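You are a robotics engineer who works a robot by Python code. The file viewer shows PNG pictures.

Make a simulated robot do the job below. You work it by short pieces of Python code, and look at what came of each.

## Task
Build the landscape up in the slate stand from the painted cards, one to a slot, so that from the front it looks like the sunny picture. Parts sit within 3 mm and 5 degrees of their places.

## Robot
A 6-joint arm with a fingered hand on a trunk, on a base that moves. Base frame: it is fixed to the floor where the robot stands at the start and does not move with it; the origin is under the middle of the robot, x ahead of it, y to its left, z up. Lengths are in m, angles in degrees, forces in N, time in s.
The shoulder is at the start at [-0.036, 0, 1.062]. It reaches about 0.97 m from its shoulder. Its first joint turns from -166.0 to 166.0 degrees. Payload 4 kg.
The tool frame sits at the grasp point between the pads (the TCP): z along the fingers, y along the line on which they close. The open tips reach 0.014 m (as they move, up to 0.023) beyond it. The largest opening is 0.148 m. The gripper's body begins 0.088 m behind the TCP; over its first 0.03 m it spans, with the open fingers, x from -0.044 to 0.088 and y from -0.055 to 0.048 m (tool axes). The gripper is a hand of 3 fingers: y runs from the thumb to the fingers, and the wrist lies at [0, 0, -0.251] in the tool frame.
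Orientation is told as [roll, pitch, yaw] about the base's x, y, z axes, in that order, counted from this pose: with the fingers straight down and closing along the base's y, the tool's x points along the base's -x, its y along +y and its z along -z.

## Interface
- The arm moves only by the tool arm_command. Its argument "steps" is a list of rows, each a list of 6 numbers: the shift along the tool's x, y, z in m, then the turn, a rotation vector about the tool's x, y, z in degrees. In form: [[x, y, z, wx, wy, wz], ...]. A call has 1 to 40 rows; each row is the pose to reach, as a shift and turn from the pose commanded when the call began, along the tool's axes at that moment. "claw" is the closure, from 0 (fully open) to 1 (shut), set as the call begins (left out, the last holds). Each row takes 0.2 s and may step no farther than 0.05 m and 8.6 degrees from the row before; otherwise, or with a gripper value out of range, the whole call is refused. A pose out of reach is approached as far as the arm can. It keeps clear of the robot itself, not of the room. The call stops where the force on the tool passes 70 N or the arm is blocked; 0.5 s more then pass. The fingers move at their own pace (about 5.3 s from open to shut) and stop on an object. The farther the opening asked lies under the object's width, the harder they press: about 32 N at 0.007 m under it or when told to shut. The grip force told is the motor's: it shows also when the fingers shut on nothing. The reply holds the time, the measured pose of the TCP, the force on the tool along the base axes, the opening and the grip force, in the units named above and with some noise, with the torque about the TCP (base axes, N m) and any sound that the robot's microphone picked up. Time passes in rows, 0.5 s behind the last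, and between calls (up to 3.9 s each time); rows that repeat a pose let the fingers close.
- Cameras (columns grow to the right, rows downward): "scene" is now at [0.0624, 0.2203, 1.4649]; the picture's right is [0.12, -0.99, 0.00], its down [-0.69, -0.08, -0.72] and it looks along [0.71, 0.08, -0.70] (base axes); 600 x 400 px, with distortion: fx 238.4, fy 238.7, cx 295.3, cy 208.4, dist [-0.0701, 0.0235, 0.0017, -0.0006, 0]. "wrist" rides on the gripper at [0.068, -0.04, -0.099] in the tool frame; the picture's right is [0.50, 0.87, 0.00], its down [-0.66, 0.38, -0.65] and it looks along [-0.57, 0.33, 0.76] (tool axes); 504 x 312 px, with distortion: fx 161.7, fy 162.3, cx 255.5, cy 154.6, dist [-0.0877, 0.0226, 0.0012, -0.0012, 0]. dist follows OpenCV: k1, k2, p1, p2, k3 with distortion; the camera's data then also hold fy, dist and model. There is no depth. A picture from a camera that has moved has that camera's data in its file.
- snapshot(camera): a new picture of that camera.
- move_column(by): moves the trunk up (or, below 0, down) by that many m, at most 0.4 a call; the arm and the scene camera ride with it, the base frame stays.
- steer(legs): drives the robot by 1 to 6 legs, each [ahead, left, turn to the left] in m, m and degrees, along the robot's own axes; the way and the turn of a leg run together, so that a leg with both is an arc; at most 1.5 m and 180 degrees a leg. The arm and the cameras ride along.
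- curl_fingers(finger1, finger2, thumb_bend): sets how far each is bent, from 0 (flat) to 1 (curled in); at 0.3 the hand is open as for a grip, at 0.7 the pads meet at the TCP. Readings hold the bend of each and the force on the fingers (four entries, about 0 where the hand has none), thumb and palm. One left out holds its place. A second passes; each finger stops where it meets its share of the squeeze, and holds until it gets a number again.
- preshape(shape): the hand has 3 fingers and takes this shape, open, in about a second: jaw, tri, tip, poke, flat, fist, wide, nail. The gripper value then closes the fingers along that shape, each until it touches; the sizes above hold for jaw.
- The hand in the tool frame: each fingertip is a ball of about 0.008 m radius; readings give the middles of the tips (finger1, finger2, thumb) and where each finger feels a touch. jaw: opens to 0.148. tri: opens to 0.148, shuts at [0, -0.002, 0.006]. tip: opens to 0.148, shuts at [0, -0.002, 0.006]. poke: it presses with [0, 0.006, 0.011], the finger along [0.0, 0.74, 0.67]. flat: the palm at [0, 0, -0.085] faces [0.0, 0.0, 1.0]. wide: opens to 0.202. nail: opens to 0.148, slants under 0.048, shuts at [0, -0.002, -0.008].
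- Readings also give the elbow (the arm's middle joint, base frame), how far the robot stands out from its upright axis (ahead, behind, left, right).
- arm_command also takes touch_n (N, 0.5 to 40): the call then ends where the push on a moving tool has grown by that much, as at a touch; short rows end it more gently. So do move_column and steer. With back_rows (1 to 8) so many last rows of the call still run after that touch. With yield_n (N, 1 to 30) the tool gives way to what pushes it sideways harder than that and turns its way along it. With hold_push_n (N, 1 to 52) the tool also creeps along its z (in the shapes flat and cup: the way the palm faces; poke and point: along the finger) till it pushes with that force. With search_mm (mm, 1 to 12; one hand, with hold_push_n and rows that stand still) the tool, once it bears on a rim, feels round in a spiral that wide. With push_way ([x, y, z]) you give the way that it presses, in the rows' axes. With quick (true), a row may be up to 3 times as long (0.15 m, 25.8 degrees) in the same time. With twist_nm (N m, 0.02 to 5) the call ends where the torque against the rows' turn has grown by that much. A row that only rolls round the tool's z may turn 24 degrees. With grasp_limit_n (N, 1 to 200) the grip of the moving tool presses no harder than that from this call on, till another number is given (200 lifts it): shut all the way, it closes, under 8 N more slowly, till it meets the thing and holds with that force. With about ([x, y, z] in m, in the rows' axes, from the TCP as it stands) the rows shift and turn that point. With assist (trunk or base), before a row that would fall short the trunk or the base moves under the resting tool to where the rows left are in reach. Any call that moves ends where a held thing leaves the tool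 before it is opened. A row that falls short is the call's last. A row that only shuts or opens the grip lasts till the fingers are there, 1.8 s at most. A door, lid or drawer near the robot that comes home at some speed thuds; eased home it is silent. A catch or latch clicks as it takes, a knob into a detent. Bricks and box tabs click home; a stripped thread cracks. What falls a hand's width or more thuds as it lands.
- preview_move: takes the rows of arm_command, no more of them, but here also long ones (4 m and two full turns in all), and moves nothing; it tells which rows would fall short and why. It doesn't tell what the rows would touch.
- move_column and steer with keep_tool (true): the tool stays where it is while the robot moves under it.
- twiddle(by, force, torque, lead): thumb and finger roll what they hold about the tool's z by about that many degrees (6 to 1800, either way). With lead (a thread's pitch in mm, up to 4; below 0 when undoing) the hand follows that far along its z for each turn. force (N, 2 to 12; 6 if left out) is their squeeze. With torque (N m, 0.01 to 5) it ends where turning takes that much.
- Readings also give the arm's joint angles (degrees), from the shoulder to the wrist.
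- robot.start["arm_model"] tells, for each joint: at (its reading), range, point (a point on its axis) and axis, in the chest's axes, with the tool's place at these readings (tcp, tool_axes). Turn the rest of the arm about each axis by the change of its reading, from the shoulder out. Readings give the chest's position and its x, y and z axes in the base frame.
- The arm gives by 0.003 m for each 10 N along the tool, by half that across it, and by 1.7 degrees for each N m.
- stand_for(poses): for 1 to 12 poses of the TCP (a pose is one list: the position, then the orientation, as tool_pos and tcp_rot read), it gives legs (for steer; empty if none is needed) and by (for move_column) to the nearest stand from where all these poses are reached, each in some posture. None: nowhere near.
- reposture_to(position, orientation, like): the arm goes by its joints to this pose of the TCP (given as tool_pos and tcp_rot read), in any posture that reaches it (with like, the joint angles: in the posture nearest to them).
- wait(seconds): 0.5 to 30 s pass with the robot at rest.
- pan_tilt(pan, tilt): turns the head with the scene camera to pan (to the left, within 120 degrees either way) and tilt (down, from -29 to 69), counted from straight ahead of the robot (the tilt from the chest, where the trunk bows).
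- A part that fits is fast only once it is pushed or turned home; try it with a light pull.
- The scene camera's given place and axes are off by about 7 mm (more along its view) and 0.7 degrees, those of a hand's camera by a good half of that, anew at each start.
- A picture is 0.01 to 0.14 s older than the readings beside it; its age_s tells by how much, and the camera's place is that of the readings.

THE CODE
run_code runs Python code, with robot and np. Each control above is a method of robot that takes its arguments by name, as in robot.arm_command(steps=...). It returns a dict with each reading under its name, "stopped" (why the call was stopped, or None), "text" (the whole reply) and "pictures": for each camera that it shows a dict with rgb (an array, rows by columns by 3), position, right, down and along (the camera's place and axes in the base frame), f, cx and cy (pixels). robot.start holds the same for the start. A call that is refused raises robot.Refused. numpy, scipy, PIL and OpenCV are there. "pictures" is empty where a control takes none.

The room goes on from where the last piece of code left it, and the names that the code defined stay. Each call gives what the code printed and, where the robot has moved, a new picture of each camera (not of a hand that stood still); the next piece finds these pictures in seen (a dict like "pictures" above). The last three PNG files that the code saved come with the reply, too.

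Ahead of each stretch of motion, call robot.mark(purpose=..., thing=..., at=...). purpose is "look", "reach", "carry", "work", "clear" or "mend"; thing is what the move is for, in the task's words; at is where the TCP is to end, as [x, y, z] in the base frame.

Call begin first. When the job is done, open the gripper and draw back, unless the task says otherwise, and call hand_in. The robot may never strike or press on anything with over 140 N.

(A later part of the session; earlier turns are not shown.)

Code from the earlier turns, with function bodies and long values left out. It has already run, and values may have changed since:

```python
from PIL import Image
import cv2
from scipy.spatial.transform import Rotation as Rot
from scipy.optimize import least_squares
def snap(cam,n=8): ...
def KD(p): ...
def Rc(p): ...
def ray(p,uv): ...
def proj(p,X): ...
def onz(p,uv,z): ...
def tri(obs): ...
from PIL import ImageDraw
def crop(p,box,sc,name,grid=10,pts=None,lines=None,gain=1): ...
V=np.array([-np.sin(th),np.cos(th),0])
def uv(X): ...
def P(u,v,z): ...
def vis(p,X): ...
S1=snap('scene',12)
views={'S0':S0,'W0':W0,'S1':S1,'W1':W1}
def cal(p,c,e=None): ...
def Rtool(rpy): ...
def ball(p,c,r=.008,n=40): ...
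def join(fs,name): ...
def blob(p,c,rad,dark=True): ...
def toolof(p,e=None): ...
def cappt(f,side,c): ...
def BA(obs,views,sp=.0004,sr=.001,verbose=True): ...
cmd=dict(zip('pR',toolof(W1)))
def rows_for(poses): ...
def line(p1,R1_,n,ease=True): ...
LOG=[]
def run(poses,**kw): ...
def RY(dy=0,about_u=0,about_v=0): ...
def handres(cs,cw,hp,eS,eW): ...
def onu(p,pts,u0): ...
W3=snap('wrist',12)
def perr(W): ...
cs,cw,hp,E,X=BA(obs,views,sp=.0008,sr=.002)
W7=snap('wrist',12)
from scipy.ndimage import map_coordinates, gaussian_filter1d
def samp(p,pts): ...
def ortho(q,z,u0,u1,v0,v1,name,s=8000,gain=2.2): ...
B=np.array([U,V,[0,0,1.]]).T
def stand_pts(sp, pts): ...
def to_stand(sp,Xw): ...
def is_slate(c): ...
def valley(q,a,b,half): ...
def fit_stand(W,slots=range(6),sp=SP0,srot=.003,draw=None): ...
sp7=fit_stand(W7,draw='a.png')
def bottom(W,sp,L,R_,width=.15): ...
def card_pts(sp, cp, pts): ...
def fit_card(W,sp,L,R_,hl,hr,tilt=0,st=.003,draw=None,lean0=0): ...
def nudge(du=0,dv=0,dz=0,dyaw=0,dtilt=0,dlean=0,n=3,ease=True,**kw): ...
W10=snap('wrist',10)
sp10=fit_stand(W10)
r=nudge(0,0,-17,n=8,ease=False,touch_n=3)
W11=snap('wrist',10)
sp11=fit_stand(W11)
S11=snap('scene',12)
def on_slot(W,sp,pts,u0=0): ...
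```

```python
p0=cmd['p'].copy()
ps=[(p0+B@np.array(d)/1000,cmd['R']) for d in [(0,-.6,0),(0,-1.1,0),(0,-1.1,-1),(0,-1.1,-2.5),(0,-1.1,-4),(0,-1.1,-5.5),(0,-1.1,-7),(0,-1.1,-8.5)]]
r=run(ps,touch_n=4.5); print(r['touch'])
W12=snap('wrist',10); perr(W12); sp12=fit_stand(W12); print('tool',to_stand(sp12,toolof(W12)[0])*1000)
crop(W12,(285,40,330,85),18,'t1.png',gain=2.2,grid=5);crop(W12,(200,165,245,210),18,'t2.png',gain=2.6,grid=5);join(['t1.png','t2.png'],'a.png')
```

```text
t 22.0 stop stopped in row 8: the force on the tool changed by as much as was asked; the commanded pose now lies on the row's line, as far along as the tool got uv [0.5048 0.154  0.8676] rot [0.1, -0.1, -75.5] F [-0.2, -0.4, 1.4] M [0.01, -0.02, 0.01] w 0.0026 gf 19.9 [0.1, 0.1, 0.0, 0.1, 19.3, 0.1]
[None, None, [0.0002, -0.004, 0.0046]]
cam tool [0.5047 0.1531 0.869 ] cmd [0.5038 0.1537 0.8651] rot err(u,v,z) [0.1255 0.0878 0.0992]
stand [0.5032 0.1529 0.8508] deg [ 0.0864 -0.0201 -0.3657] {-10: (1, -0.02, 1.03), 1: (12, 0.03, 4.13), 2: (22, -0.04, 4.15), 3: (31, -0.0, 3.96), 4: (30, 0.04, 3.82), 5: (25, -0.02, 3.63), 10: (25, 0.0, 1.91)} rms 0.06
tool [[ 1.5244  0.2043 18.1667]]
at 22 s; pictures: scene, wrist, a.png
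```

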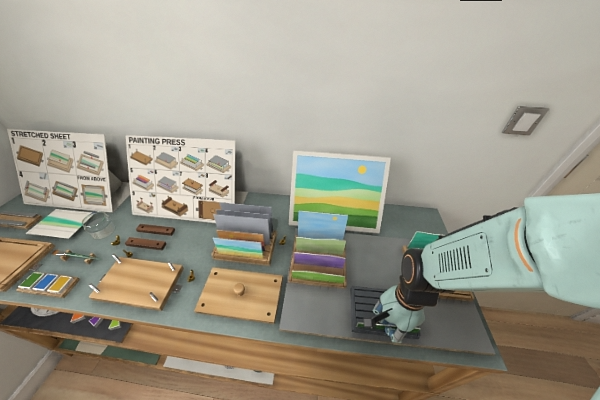

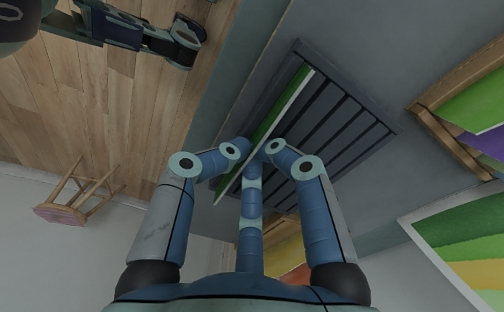

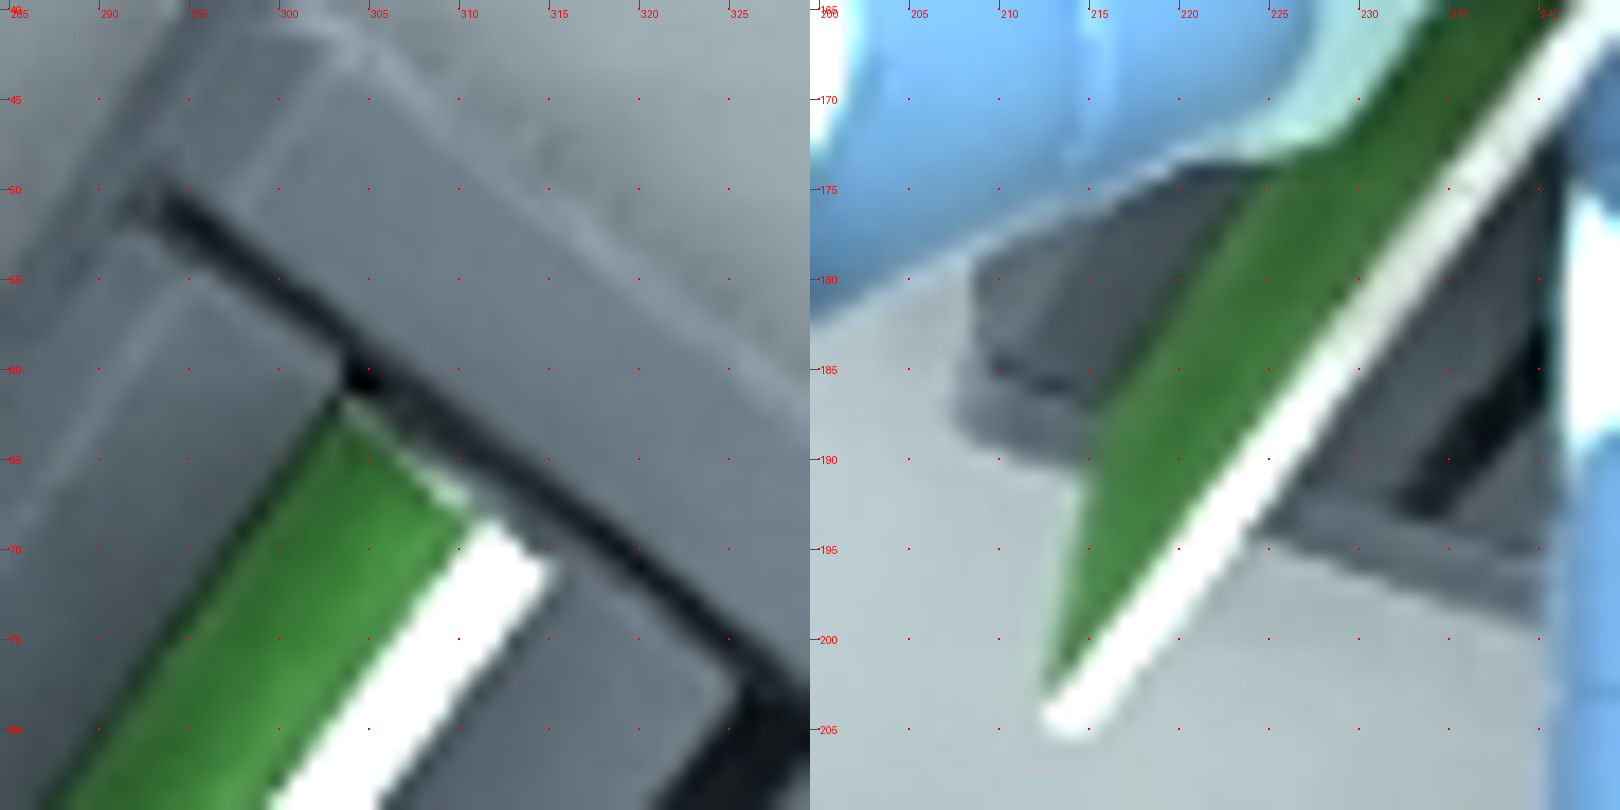

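```python
cmd['p']=np.array(P(.5038,.1537,.8683))
def ortho_s(W,sp,u0,u1,v0,v1,name,z=0,s=30,gain=2.4):
    q=cal(W,cw); uu,vv=np.meshgrid(np.arange(u1,u0,-1/s),np.arange(v1,v0,-1/s),indexing='ij')
    px=proj(q,stand_pts(sp,np.c_[uu.ravel(),vv.ravel(),0*uu.ravel()+z]/1000)).reshape(*uu.shape,2)
    im=Image.fromarray(np.clip(samp(W,px)*gain,0,255).astype(np.uint8)); d=ImageDraw.Draw(im)
    for u in range(int(u0),int(u1),2):
        d.text((2,(u1-u)*s-5),str(u),fill=(255,0,0))
        for v in range(int(v0),int(v1),2): d.rectangle([(v1-v)*s-1,(u1-u)*s-1,(v1-v)*s+1,(u1-u)*s+1],fill=(255,0,0)); d.text(((v1-v)*s-8,2),str(v),fill=(255,0,0))
    im.save(name)
fs=[]
for i,(W,sp) in enumerate([(W7,sp7),(W10,sp10),(W11,sp11),(W12,sp12)]): ortho_s(W,sp,-14,24,68,84,f't{i}.png',s=26); fs.append(f't{i}.png')
join(fs,'a.png')
for i,(W,sp) in enumerate([(W7,sp7),(W10,sp10),(W11,sp11),(W12,sp12)]): ortho_s(W,sp,-14,30,-94,-66,f't{i}.png',s=15,gain=3)
join(fs,'b.png')
```

```text
at 22 s; pictures: a.png, b.png
```

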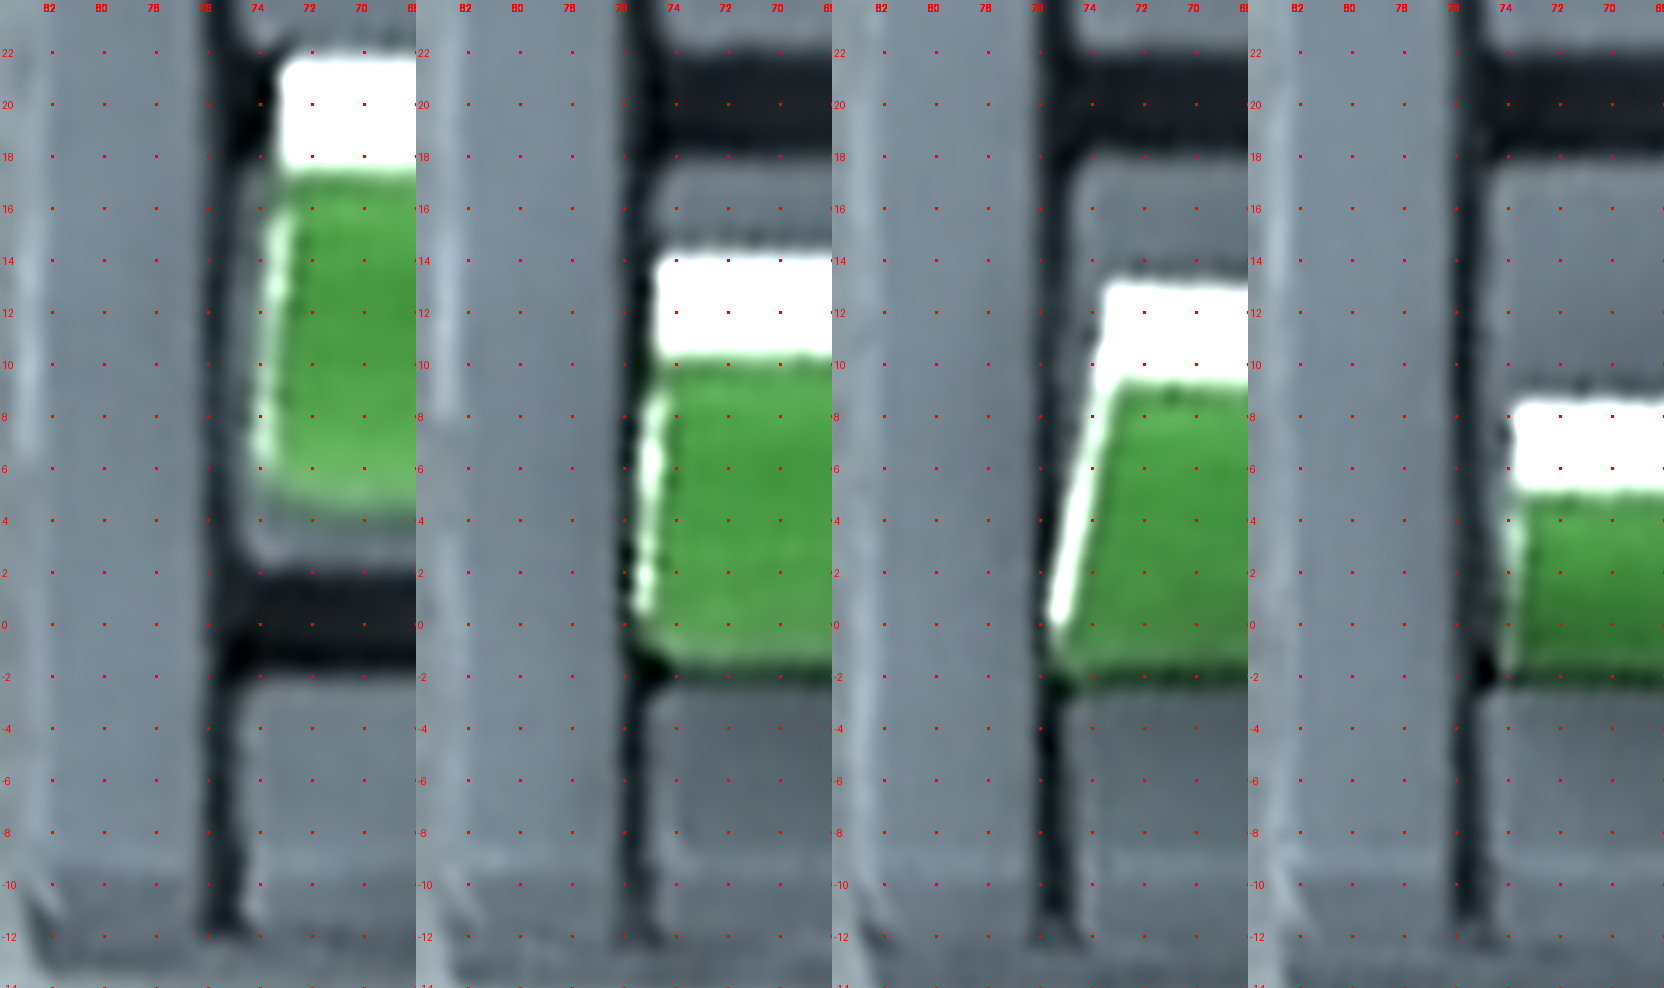

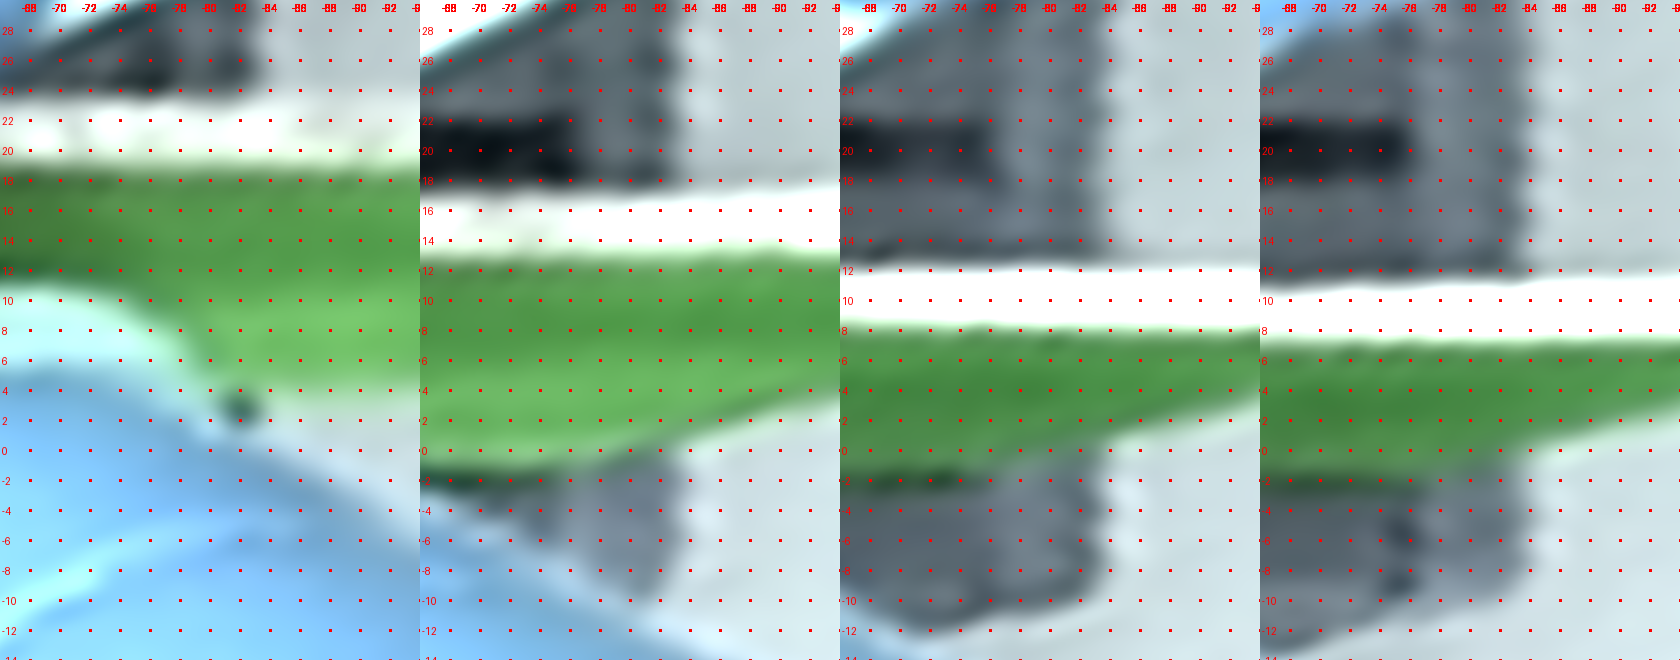

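```python
q=cal(S1,cs); samp(S1,[(0,0)])
cor=np.array([(296.6,154.5),(385.2,161.6),(375.4,228.2),(292.4,220.3)])
K,D_=KD(S1); n=cv2.undistortPoints(cor.reshape(-1,1,2),K,D_).reshape(-1,2)
H=cv2.getPerspectiveTransform(np.float32([[0,0],[1,0],[1,1],[0,1]]),np.float32(n))
a,b=np.meshgrid(np.linspace(0,1,750),np.linspace(0,1,600)); g=cv2.perspectiveTransform(np.stack([a,b],-1).reshape(-1,1,2),H).reshape(-1,2)
px=cv2.projectPoints(np.c_[g,np.ones(len(g))],np.zeros(3),np.zeros(3),K,D_)[0].reshape(600,750,2); im=samp(S1,px)
Image.fromarray(np.clip(im,0,255).astype(np.uint8)).save('a.png')
from scipy.signal import find_peaks
for c in(15,330,375,420,735):
    d=np.linalg.norm(gaussian_filter1d(im[:,c-5:c+5].mean(1),4,axis=0,order=1),axis=1); print(c,find_peaks(d,height=1.2,distance=20)[0]/599)
# white top edges in S1 and W1, at the middle
for nm,(l,r_) in dict(dg=('dgL','dgR'),g=('gL','gR'),y=('yL','yR'),lg=('lgL','lgR'),teal=('tealL','tealR'),sky=('skyL','skyR')).items():
    out=[]
    for vn in('S0','S1','W1'):
        W=views[vn]; samp(W,[(0,0)]); q=cal(W,cs if vn[0]=='S' else cw,E[list(views).index(vn)]); m=(X[l]+X[r_])/2; zs=np.arange(-.01,.01,.0002)
        sc=np.mean([samp(W,proj(q,m+dv*V+np.outer(zs,[0,0,1]))).min(1) for dv in np.linspace(-.008,.008,9)],0); out.append(round(m[2]+zs[sc.argmax()],4))
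    print(nm,uv(m)[0],out)
```

```text
15 [0.0083 0.2705 0.4825 0.606  0.7295 0.8564 0.9933]
330 [0.0067 0.2922 0.4808 0.5609 0.6828 0.8364]
375 [0.0083 0.2938 0.4725 0.5526 0.6928 0.828  0.8781 0.9265]
420 [0.0067 0.2922 0.4541 0.5559 0.7012 0.8364]
735 [0.0067 0.3506 0.4374 0.5743 0.7195 0.808  0.9299 0.9917]
dg [ 0.622  -0.027   0.8654] [np.float64(0.867), np.float64(0.868), np.float64(0.8684)]
g [0.6233 0.3314 0.8806] [np.float64(0.8834), np.float64(0.8844), np.float64(0.8866)]
y [ 0.6712 -0.0277  0.8951] [np.float64(0.8971), np.float64(0.9049), np.float64(0.8993)]
lg [0.7223 0.3313 0.9128] [np.float64(0.9116), np.float64(0.9108), np.float64(0.9108)]
teal [ 0.7656 -0.0277  0.9286] [np.float64(0.929), np.float64(0.9298), np.float64(0.9314)]
sky [0.7795 0.3307 0.9656] [np.float64(0.9654), np.float64(0.9636), np.float64(0.966)]
at 22 s; pictures: a.png
```

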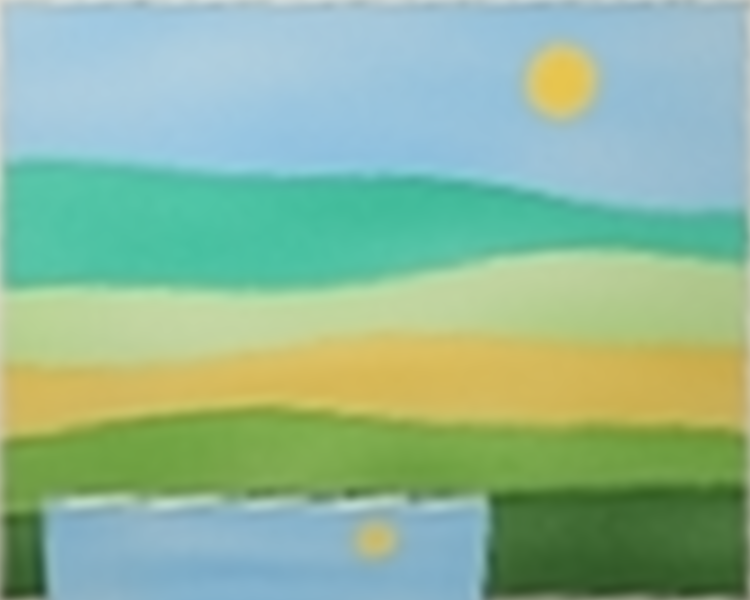

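```python
HT=dict(dg=(28.9,31,34.7),g=(43.9,48.2,45.1),y=(58.5,64.8,62.2),lg=(73.1,74.2,78.4),teal=(98.1,95.3,88.6),sky=(130,130,130))
def path(wps,R1_,n,rads):
    pts=[cmd['p']]+[np.array(w) for w in wps]; out=[pts[0]]
    for i in range(1,len(pts)-1):
        a,b,c=pts[i-1:i+2]; ri,ro=rads[i-1]
        s=b+(a-b)/np.linalg.norm(a-b)*ri; e=b+(c-b)/np.linalg.norm(c-b)*ro
        out+=[(1-t)**2*s+2*t*(1-t)*b+t*t*e for t in np.linspace(0,1,30)]
    out=np.array(out+[pts[-1]]); L=np.r_[0,np.cumsum(np.linalg.norm(np.diff(out,axis=0),axis=1))]
    rv=Rot.from_matrix(cmd['R'].T@R1_).as_rotvec(); res=[]
    for i in range(1,n+1):
        s=(1-np.cos(np.pi*i/n))/2; w=np.clip((s-.12)/.7,0,1)
        res.append((np.array([np.interp(s*L[-1],L,out[:,k]) for k in range(3)]),cmd['R']@Rot.from_rotvec(w*rv).as_matrix()))
    return res
robot.mark(purpose='clear',thing='dark green card',at=P(.504,.154,.89))
r=run([(cmd['p'],cmd['R'])],claw=.88)
robot.mark(purpose='reach',thing='green card',at=P(.627,.335,.883))
Rg=RY(-.4,-.15,-.15)
r=run(path([P(.5038,.1537,.93),P(.627,.3345,.93),P(.627,.3345,.904)],Rg,14,[(.042,.07),(.02,.06)]),claw=.81)
Wg0=snap('wrist',10); Sg0=snap('scene',8); perr(Wg0)
crop(Wg0,(130,0,480,260),4,'a.png',gain=1.5); crop(Sg0,(270,200,450,350),7,'b.png',gain=1.3)
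```

```text
t 23.0 stop None uv [0.5047 0.154  0.8672] rot [0.1, -0.1, -75.5] F [-0.6, -0.4, 0.5] M [-0.02, 0.01, 0.04] w 0.0187 gf 0.1 [0.0, 0.0, 0.1, 0.0, 0.0, 0.0]
t 26.2 stop None uv [0.6274 0.3353 0.904 ] rot [0.1, -0.2, -76.0] F [-0.4, -0.3, -0.2] M [-0.01, -0.01, -0.01] w 0.0295 gf 0.0 [0.0, 0.0, 0.0, 0.0, 0.0, 0.1]
cam tool [0.6294 0.334  0.9039] cmd [0.627  0.3345 0.904 ] rot err(u,v,z) [ 0.1703  0.0152 -0.0179]
at 26 s; pictures: scene, wrist, a.png, b.png
```

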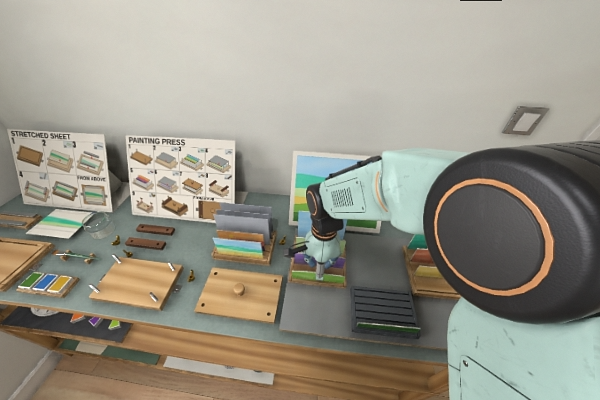

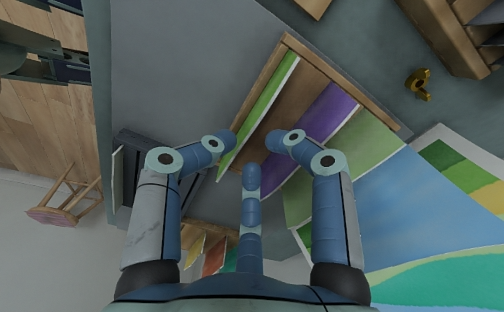

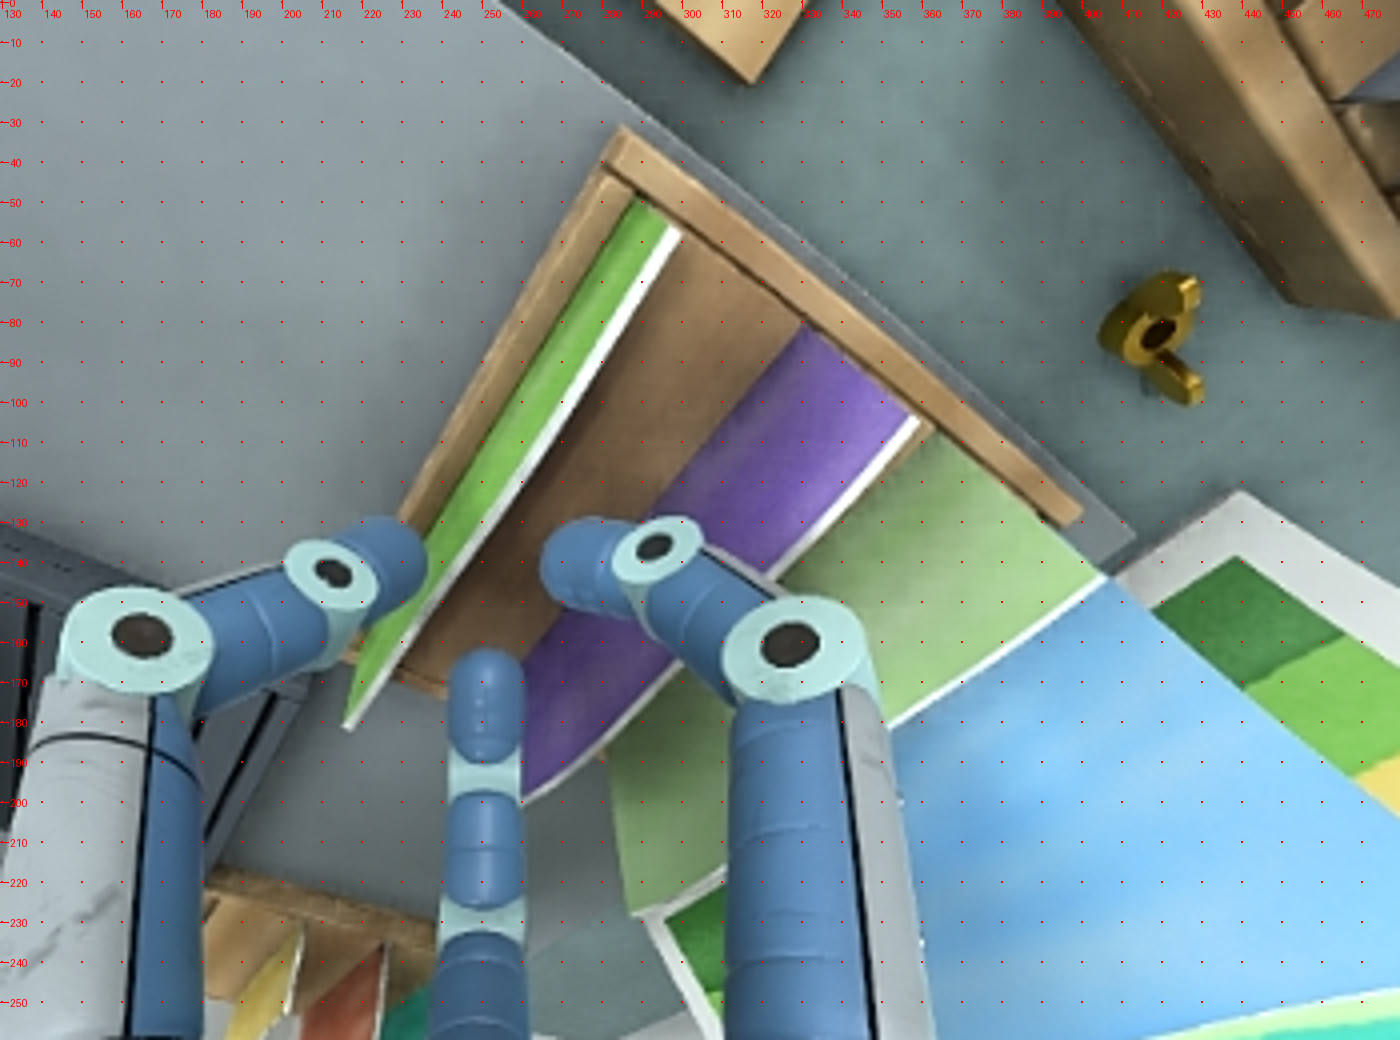

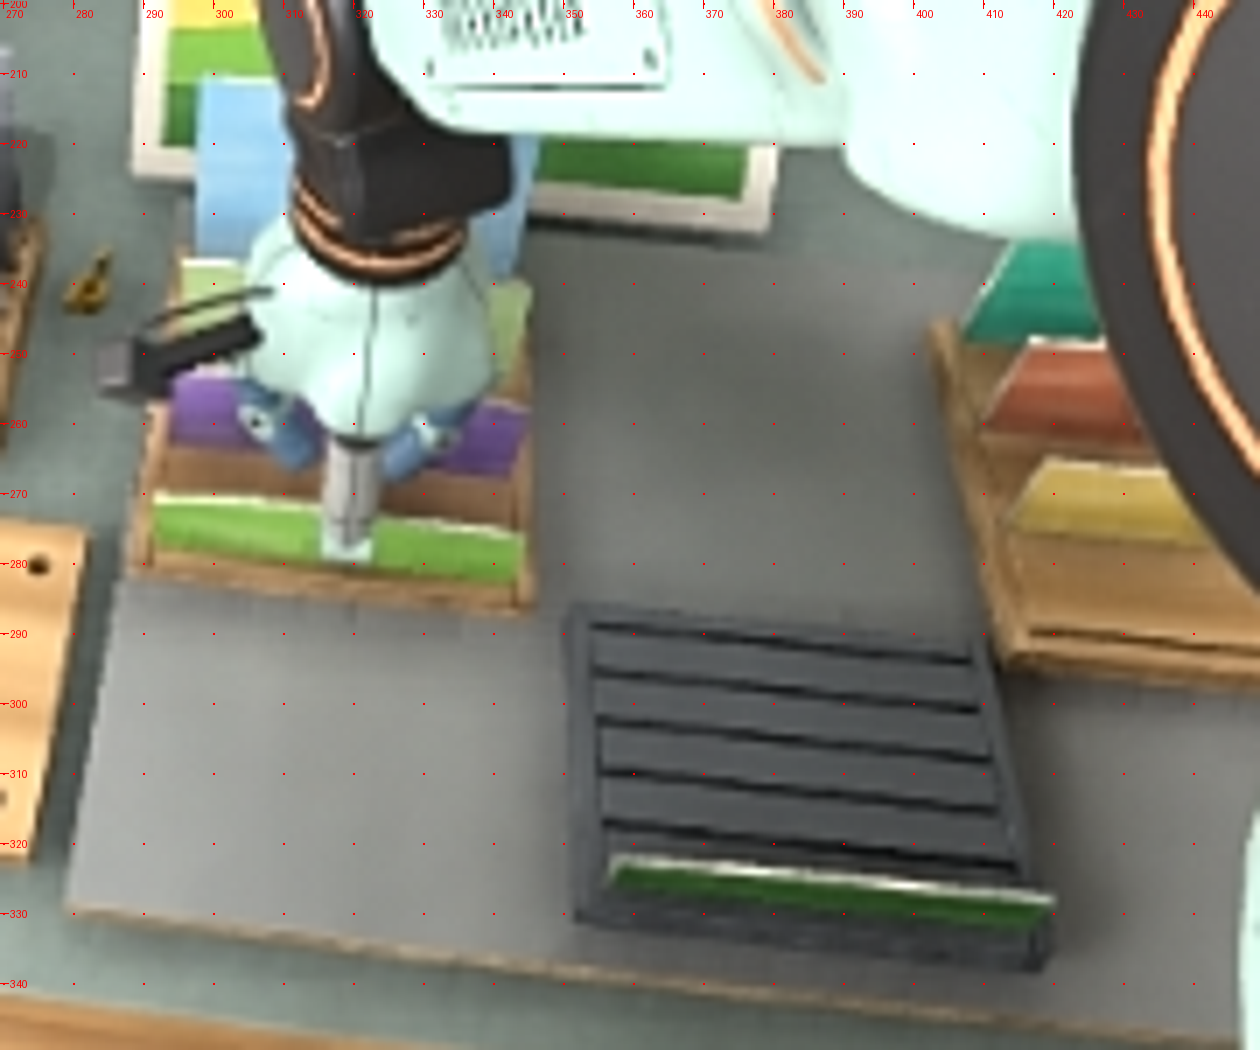

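```python
def rel_top(W,L,R_,hl,hr):
    q=cal(W,cw); o=uv(q['position']-toolof(W)[0])[0]; d=uv(ray(q,[L,R_])); d=d/-d[:,2:]; dh=(hl-hr)/1000
    f=lambda t:np.linalg.norm((d[0]*t-d[1]*(t+dh))[:2])-.15
    t=least_squares(f,.12).x[0]; return np.array([o+d[0]*t,o+d[1]*(t+dh)])*1000
def rel_z(W,pts,z):
    p=toolof(W)[0]; return uv(onz(cal(W,cw),pts,p[2]+z/1000)-p)*1000
t=rel_top(Wg0,(298.6,56.8),(216.2,181.5),43.9,45.1); print(t)
zr=t[0,2]-43.9+9; print('slot front edge',rel_z(Wg0,[(288.6,48.3),(219,162.5),(330,79.5),(363.5,106.5)],zr))
print('lg top',rel_z(Wg0,[(406,143.3)],t[0,2]-43.9+73.1),rel_z(Wg0,[(287.5,228.3)],t[0,2]-43.9+78.4))
t=rel_top(W3,(299.6,58.9),(215.6,184.9),28.9,34.7); print('dg',t,rel_z(W3,[(292.4,52.8),(218,169.5),(336.7,87.1)],t[0,2]-28.9+9))
print('y top',rel_z(W3,[(367.1,113.7)],t[0,2]-28.9+58.5),'teal top',rel_z(W3,[(480.3,208.3)],t[0,2]-28.9+98.1))
```

```text
[[ -4.1932  74.408  -27.1825]
 [ -5.8324 -75.583  -25.9825]]
slot front edge [[ -5.8385  74.7012 -62.0825]
 [ -6.9676 -80.1954 -62.0825]
 [ 43.854   74.4438 -62.0825]
 [ 95.9973  74.0279 -62.0825]]
lg top [[98.0825 73.9658  2.0175]] [[ 94.3941 -76.2589   7.3175]]
dg [[ -3.4661  73.8189 -27.653 ]
 [ -4.7547 -76.1756 -21.853 ]] [[ -5.3963  74.0211 -47.553 ]
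 [ -5.9339 -77.7381 -47.553 ]
 [ 45.3794  73.8198 -47.553 ]]
y top [[47.4735 73.4336  1.947 ]] teal top [[147.975   72.8337  41.547 ]]
at 26 s; pictures: none, as the robot has not moved
```

```python
r=nudge(-1.5,-.6,-22,.3,n=4,touch_n=6)
if not r['stopped']:
    r=run([(cmd['p'],cmd['R'])]*2,claw=1.0); print(r['fingertips'],r.get('touch'))
    Wg1=snap('wrist',6); perr(Wg1)
    crop(Wg1,(170,20,380,230),5,'a.png',gain=1.5)
```

```text
t 27.6 stop None uv [0.6263 0.3334 0.8816] rot [0.0, -0.2, -76.0] F [0.3, 0.5, -0.1] M [-0.01, 0.01, -0.04] w 0.0295 gf 0.0 [0.0, 0.0, 0.1, 0.0, 0.0, 0.0]
t 29.8 stop None uv [0.6262 0.3335 0.8818] rot [0.0, -0.2, -76.0] F [-0.8, -0.4, 0.6] M [-0.02, 0.01, 0.01] w 0.0044 gf 20.3 [0.0, 0.0, 0.0, 0.0, 17.9, 0.1]
[[0.0044, 0.0036, 0.0041], [-0.005, 0.003, 0.0051], [-0.0002, -0.0086, 0.0058]] [None, None, [-0.0003, -0.0039, 0.0053]]
cam tool [0.6274 0.3326 0.8827] cmd [0.6255 0.3339 0.882 ] rot err(u,v,z) [ 0.0582  0.0068 -0.3628]
at 30 s; pictures: scene, wrist, a.png
```

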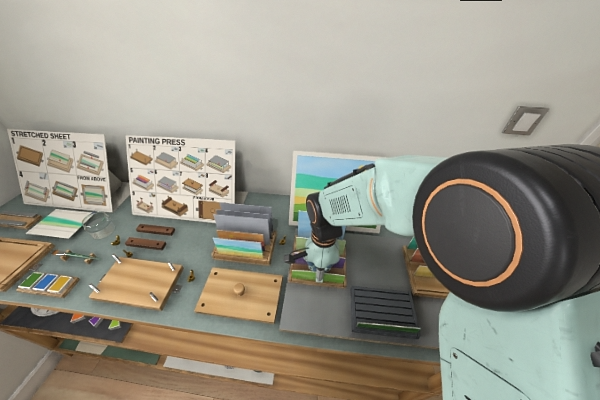

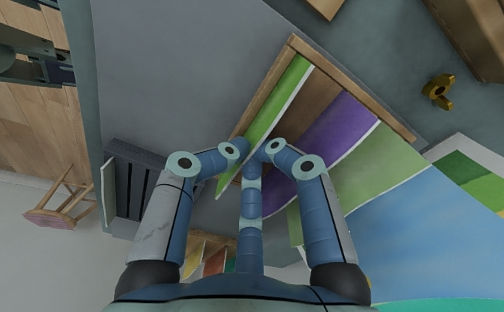

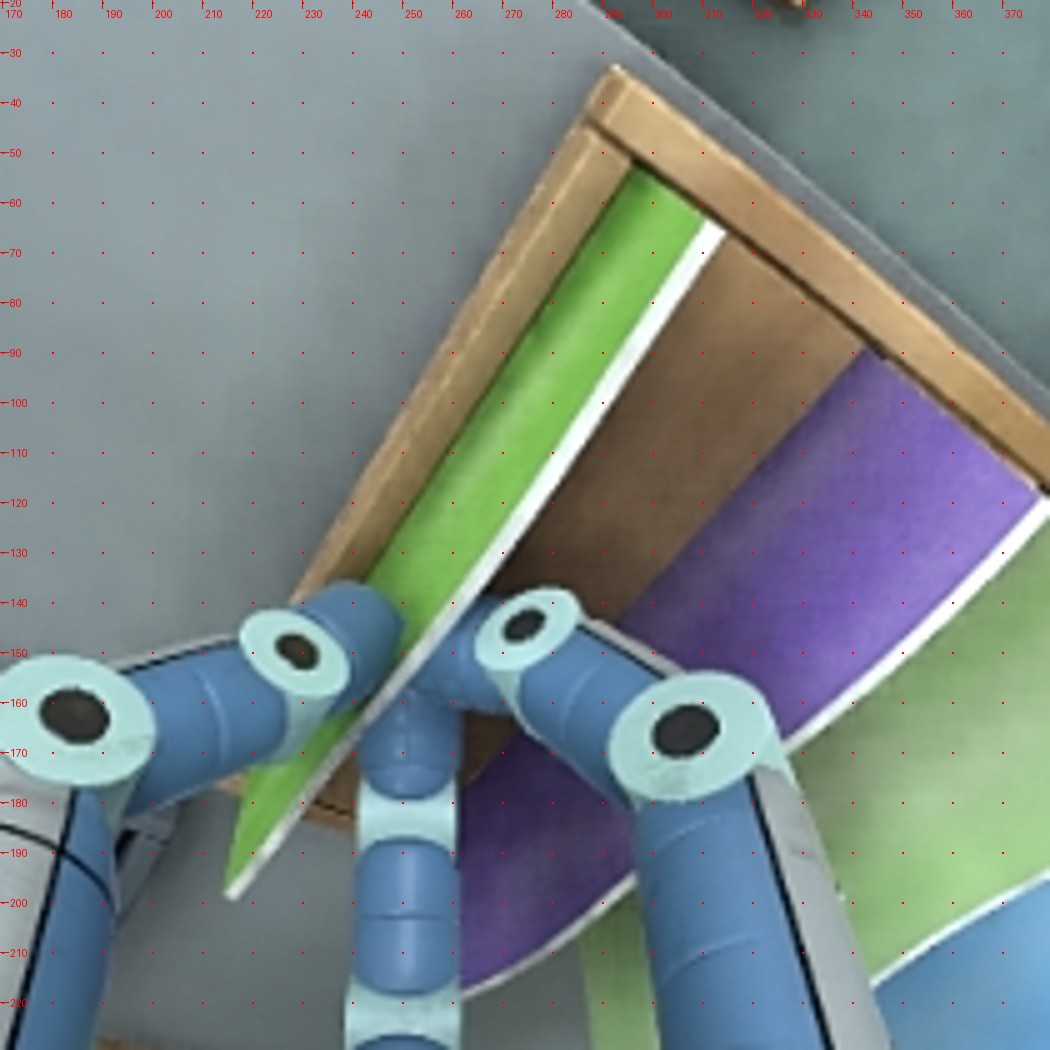

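```python
robot.mark(purpose='carry',thing='green card',at=P(.5238,.153,.885))
a=uv(cmd['p'])[0]
r=run(path([P(a[0],a[1],.926),P(.5265,.1555,.926),P(.5265,.1555,.910)],RY(-.9,-.15,-.15),16,[(.028,.05),(.05,.014)]))
print(r['fingertips'],r.get('touch'))
Wg2=snap('wrist',12); perr(Wg2); spg2=fit_stand(Wg2,slots=range(1,6),draw='a.png')
def guess(W,h,dv=0):
    p,R=toolof(W); return proj(cal(W,cw),[p+R@[.075+dv,-.0035,h],p+R@[-.075+dv,-.0035,h]])
g_=guess(Wg2,.047); print(g_)
cpg2=fit_card(Wg2,spg2,*g_,.044,.045,draw='b.png'); _=fit_card(Wg2,spg2,*g_,.044,.045,st=.1); print('tool',to_stand(spg2,toolof(Wg2)[0])*1000)
```

```text
t 33.4 stop None uv [0.5263 0.1566 0.9089] rot [0.3, 0.0, -76.4] F [0.0, -0.6, -0.5] M [0.01, -0.04, 0.02] w 0.0043 gf 20.1 [0.0, 0.0, 0.0, 0.0, 17.5, 0.0]
[[0.0044, 0.0036, 0.0041], [-0.005, 0.003, 0.0051], [-0.0002, -0.0086, 0.0058]] [None, None, [-0.0002, -0.004, 0.0045]]
cam tool [0.5275 0.1548 0.909 ] cmd [0.5265 0.1555 0.91  ] rot err(u,v,z) [ 0.3067 -0.1479  0.085 ]
stand [0.5026 0.1535 0.8501] deg [ 0.0517 -0.0308 -0.4171] {1: (3, 0.02, 4.11), 3: (23, -0.01, 4.1), 4: (27, 0.02, 3.92), 5: (33, -0.01, 3.78), 10: (19, -0.0, 1.62)} rms 0.06
[[295.0812  52.632 ]
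 [220.7231 168.9119]]
card ends [[25.2, 77.27, 11.39], [22.01, -72.7, 11.33]] tilt,lean,yaw [ 0.01 -1.39 -1.22] n [45 17 18] rms 0.07
card ends [[25.17, 77.28, 11.48], [22.01, -72.69, 11.34]] tilt,lean,yaw [ 0.04 -1.38 -1.21] n [45 17 18] rms 0.07
tool [[24.9118  1.5507 58.8504]]
at 33 s; pictures: scene, wrist, a.png, b.png
```

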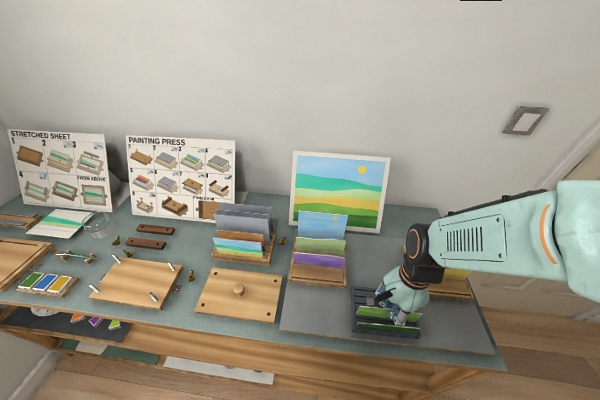

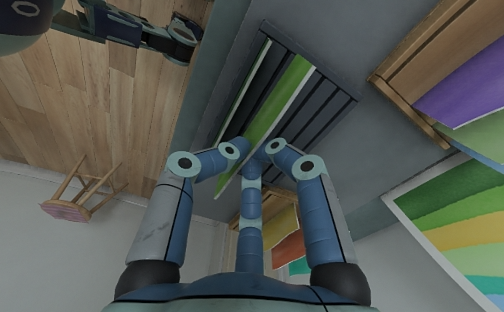

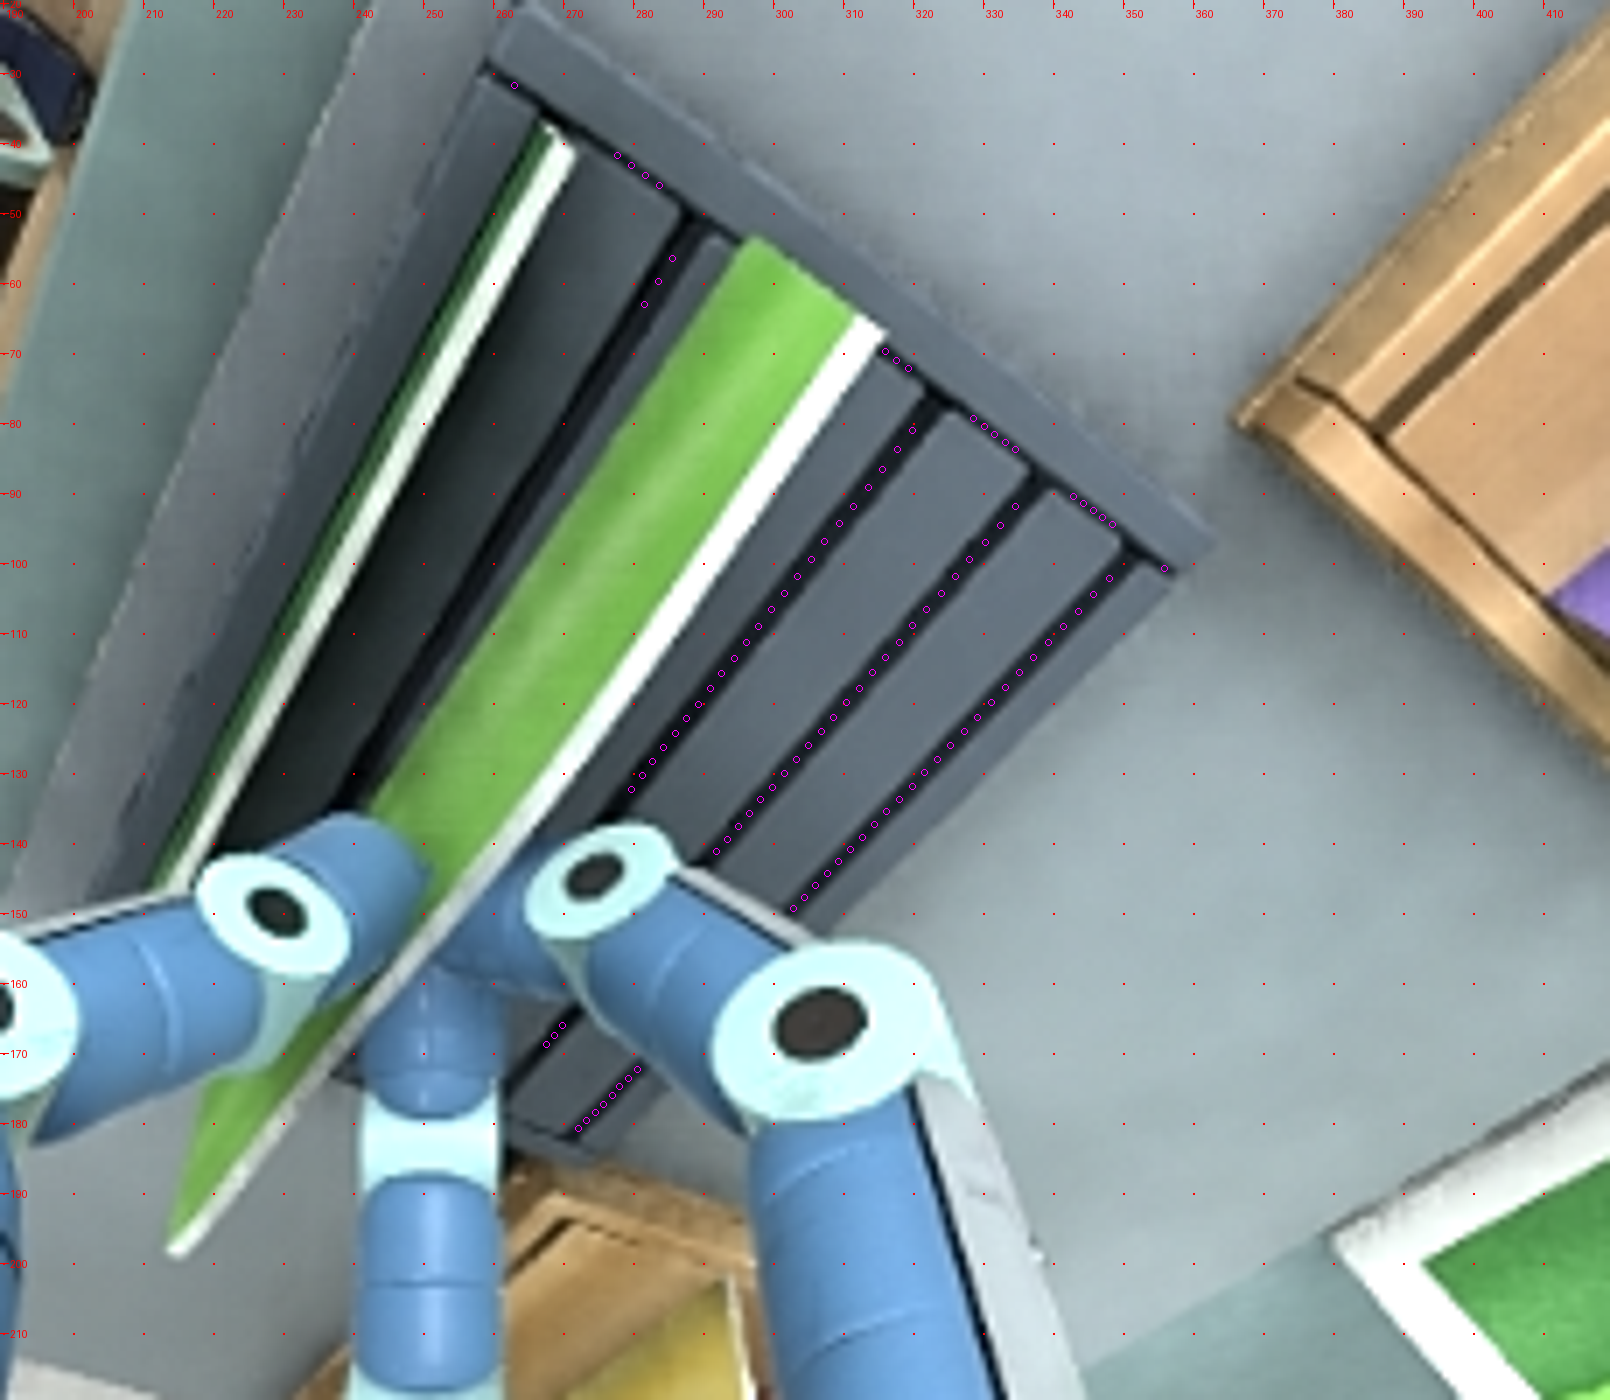

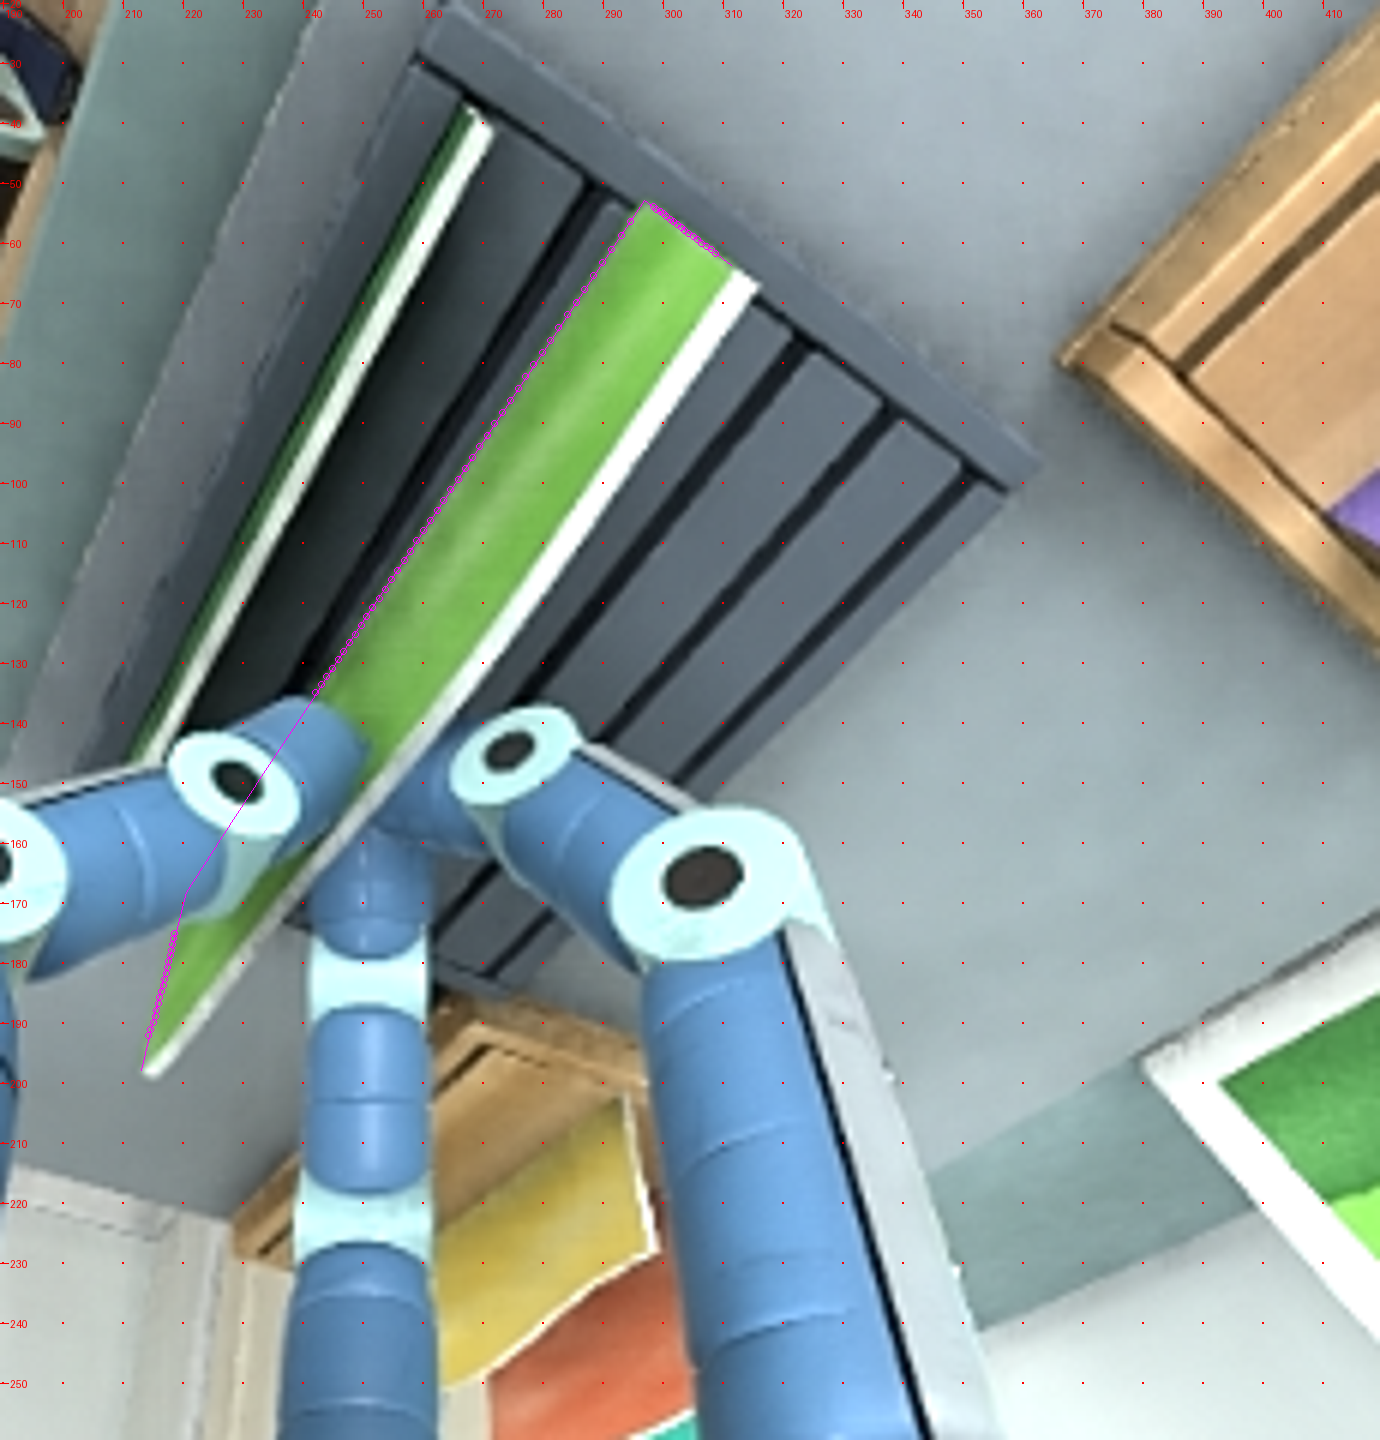

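```python
def align(W,sp,cp,k,zend=1.5,vt=-.25,lean=.7,ut=0,n=4):
    tool=to_stand(sp,toolof(W)[0])[0]; c=cp[:3]+[.0015,0,0]
    rv=-cp[3:]*[1,lean,1]
    if abs(rv[0])<np.radians(.5): rv[0]=0
    if abs(rv[1])<np.radians(.6): rv[1]=0
    d=np.array([.02*k+ut/1000,vt/1000,zend/1000])+Rot.from_rotvec(rv).apply(tool-c)-tool
    print('move mm',d*1000,'deg',np.degrees(rv))
    R=Rot.from_rotvec(B@rv).as_matrix()@cmd['R']
    return run([(cmd['p']+B@(d*[1,1,s]),R) for s in [.25,.65,.95,1][-n:]])
r=align(Wg2,spg2,cpg2,1)
Wg3=snap('wrist',12); perr(Wg3); spg3=fit_stand(Wg3,slots=range(1,6)); cpg3=fit_card(Wg3,spg3,*g_,.044,.045); print('tool',to_stand(spg3,toolof(Wg3)[0])*1000)
ortho_s(Wg3,spg3,8,36,-10,84,'a.png',s=18,gain=3)
```

```text
move mm [-2.7854 -2.5296 -9.8534] deg [0.     0.9718 1.2161]
t 34.5 stop None uv [0.5229 0.1532 0.899 ] rot [-0.6, -0.1, -75.5] F [0.6, -0.6, 0.2] M [-0.02, -0.01, -0.01] w 0.0043 gf 19.8 [0.0, 0.1, 0.0, 0.1, 17.5, 0.1]
cam tool [0.5261 0.1525 0.8999] cmd [0.5237 0.153  0.9001] rot err(u,v,z) [ 0.1856  0.0022 -0.0919]
stand [0.5043 0.1536 0.8503] deg [ 0.0317 -0.0162 -0.3935] {-10: (1, -0.01, 1.42), 3: (23, 0.0, 4.07), 4: (32, -0.0, 3.8), 5: (29, 0.0, 3.8), 10: (22, -0.0, 1.64)} rms 0.07
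card ends [[19.95, 74.75, 1.6], [19.43, -75.25, 1.57]] tilt,lean,yaw [ 0.01 -0.41 -0.2 ] n [45 17 17] rms 0.07
tool [[21.8006 -0.9865 49.6189]]
at 34 s; pictures: scene, wrist, a.png
```

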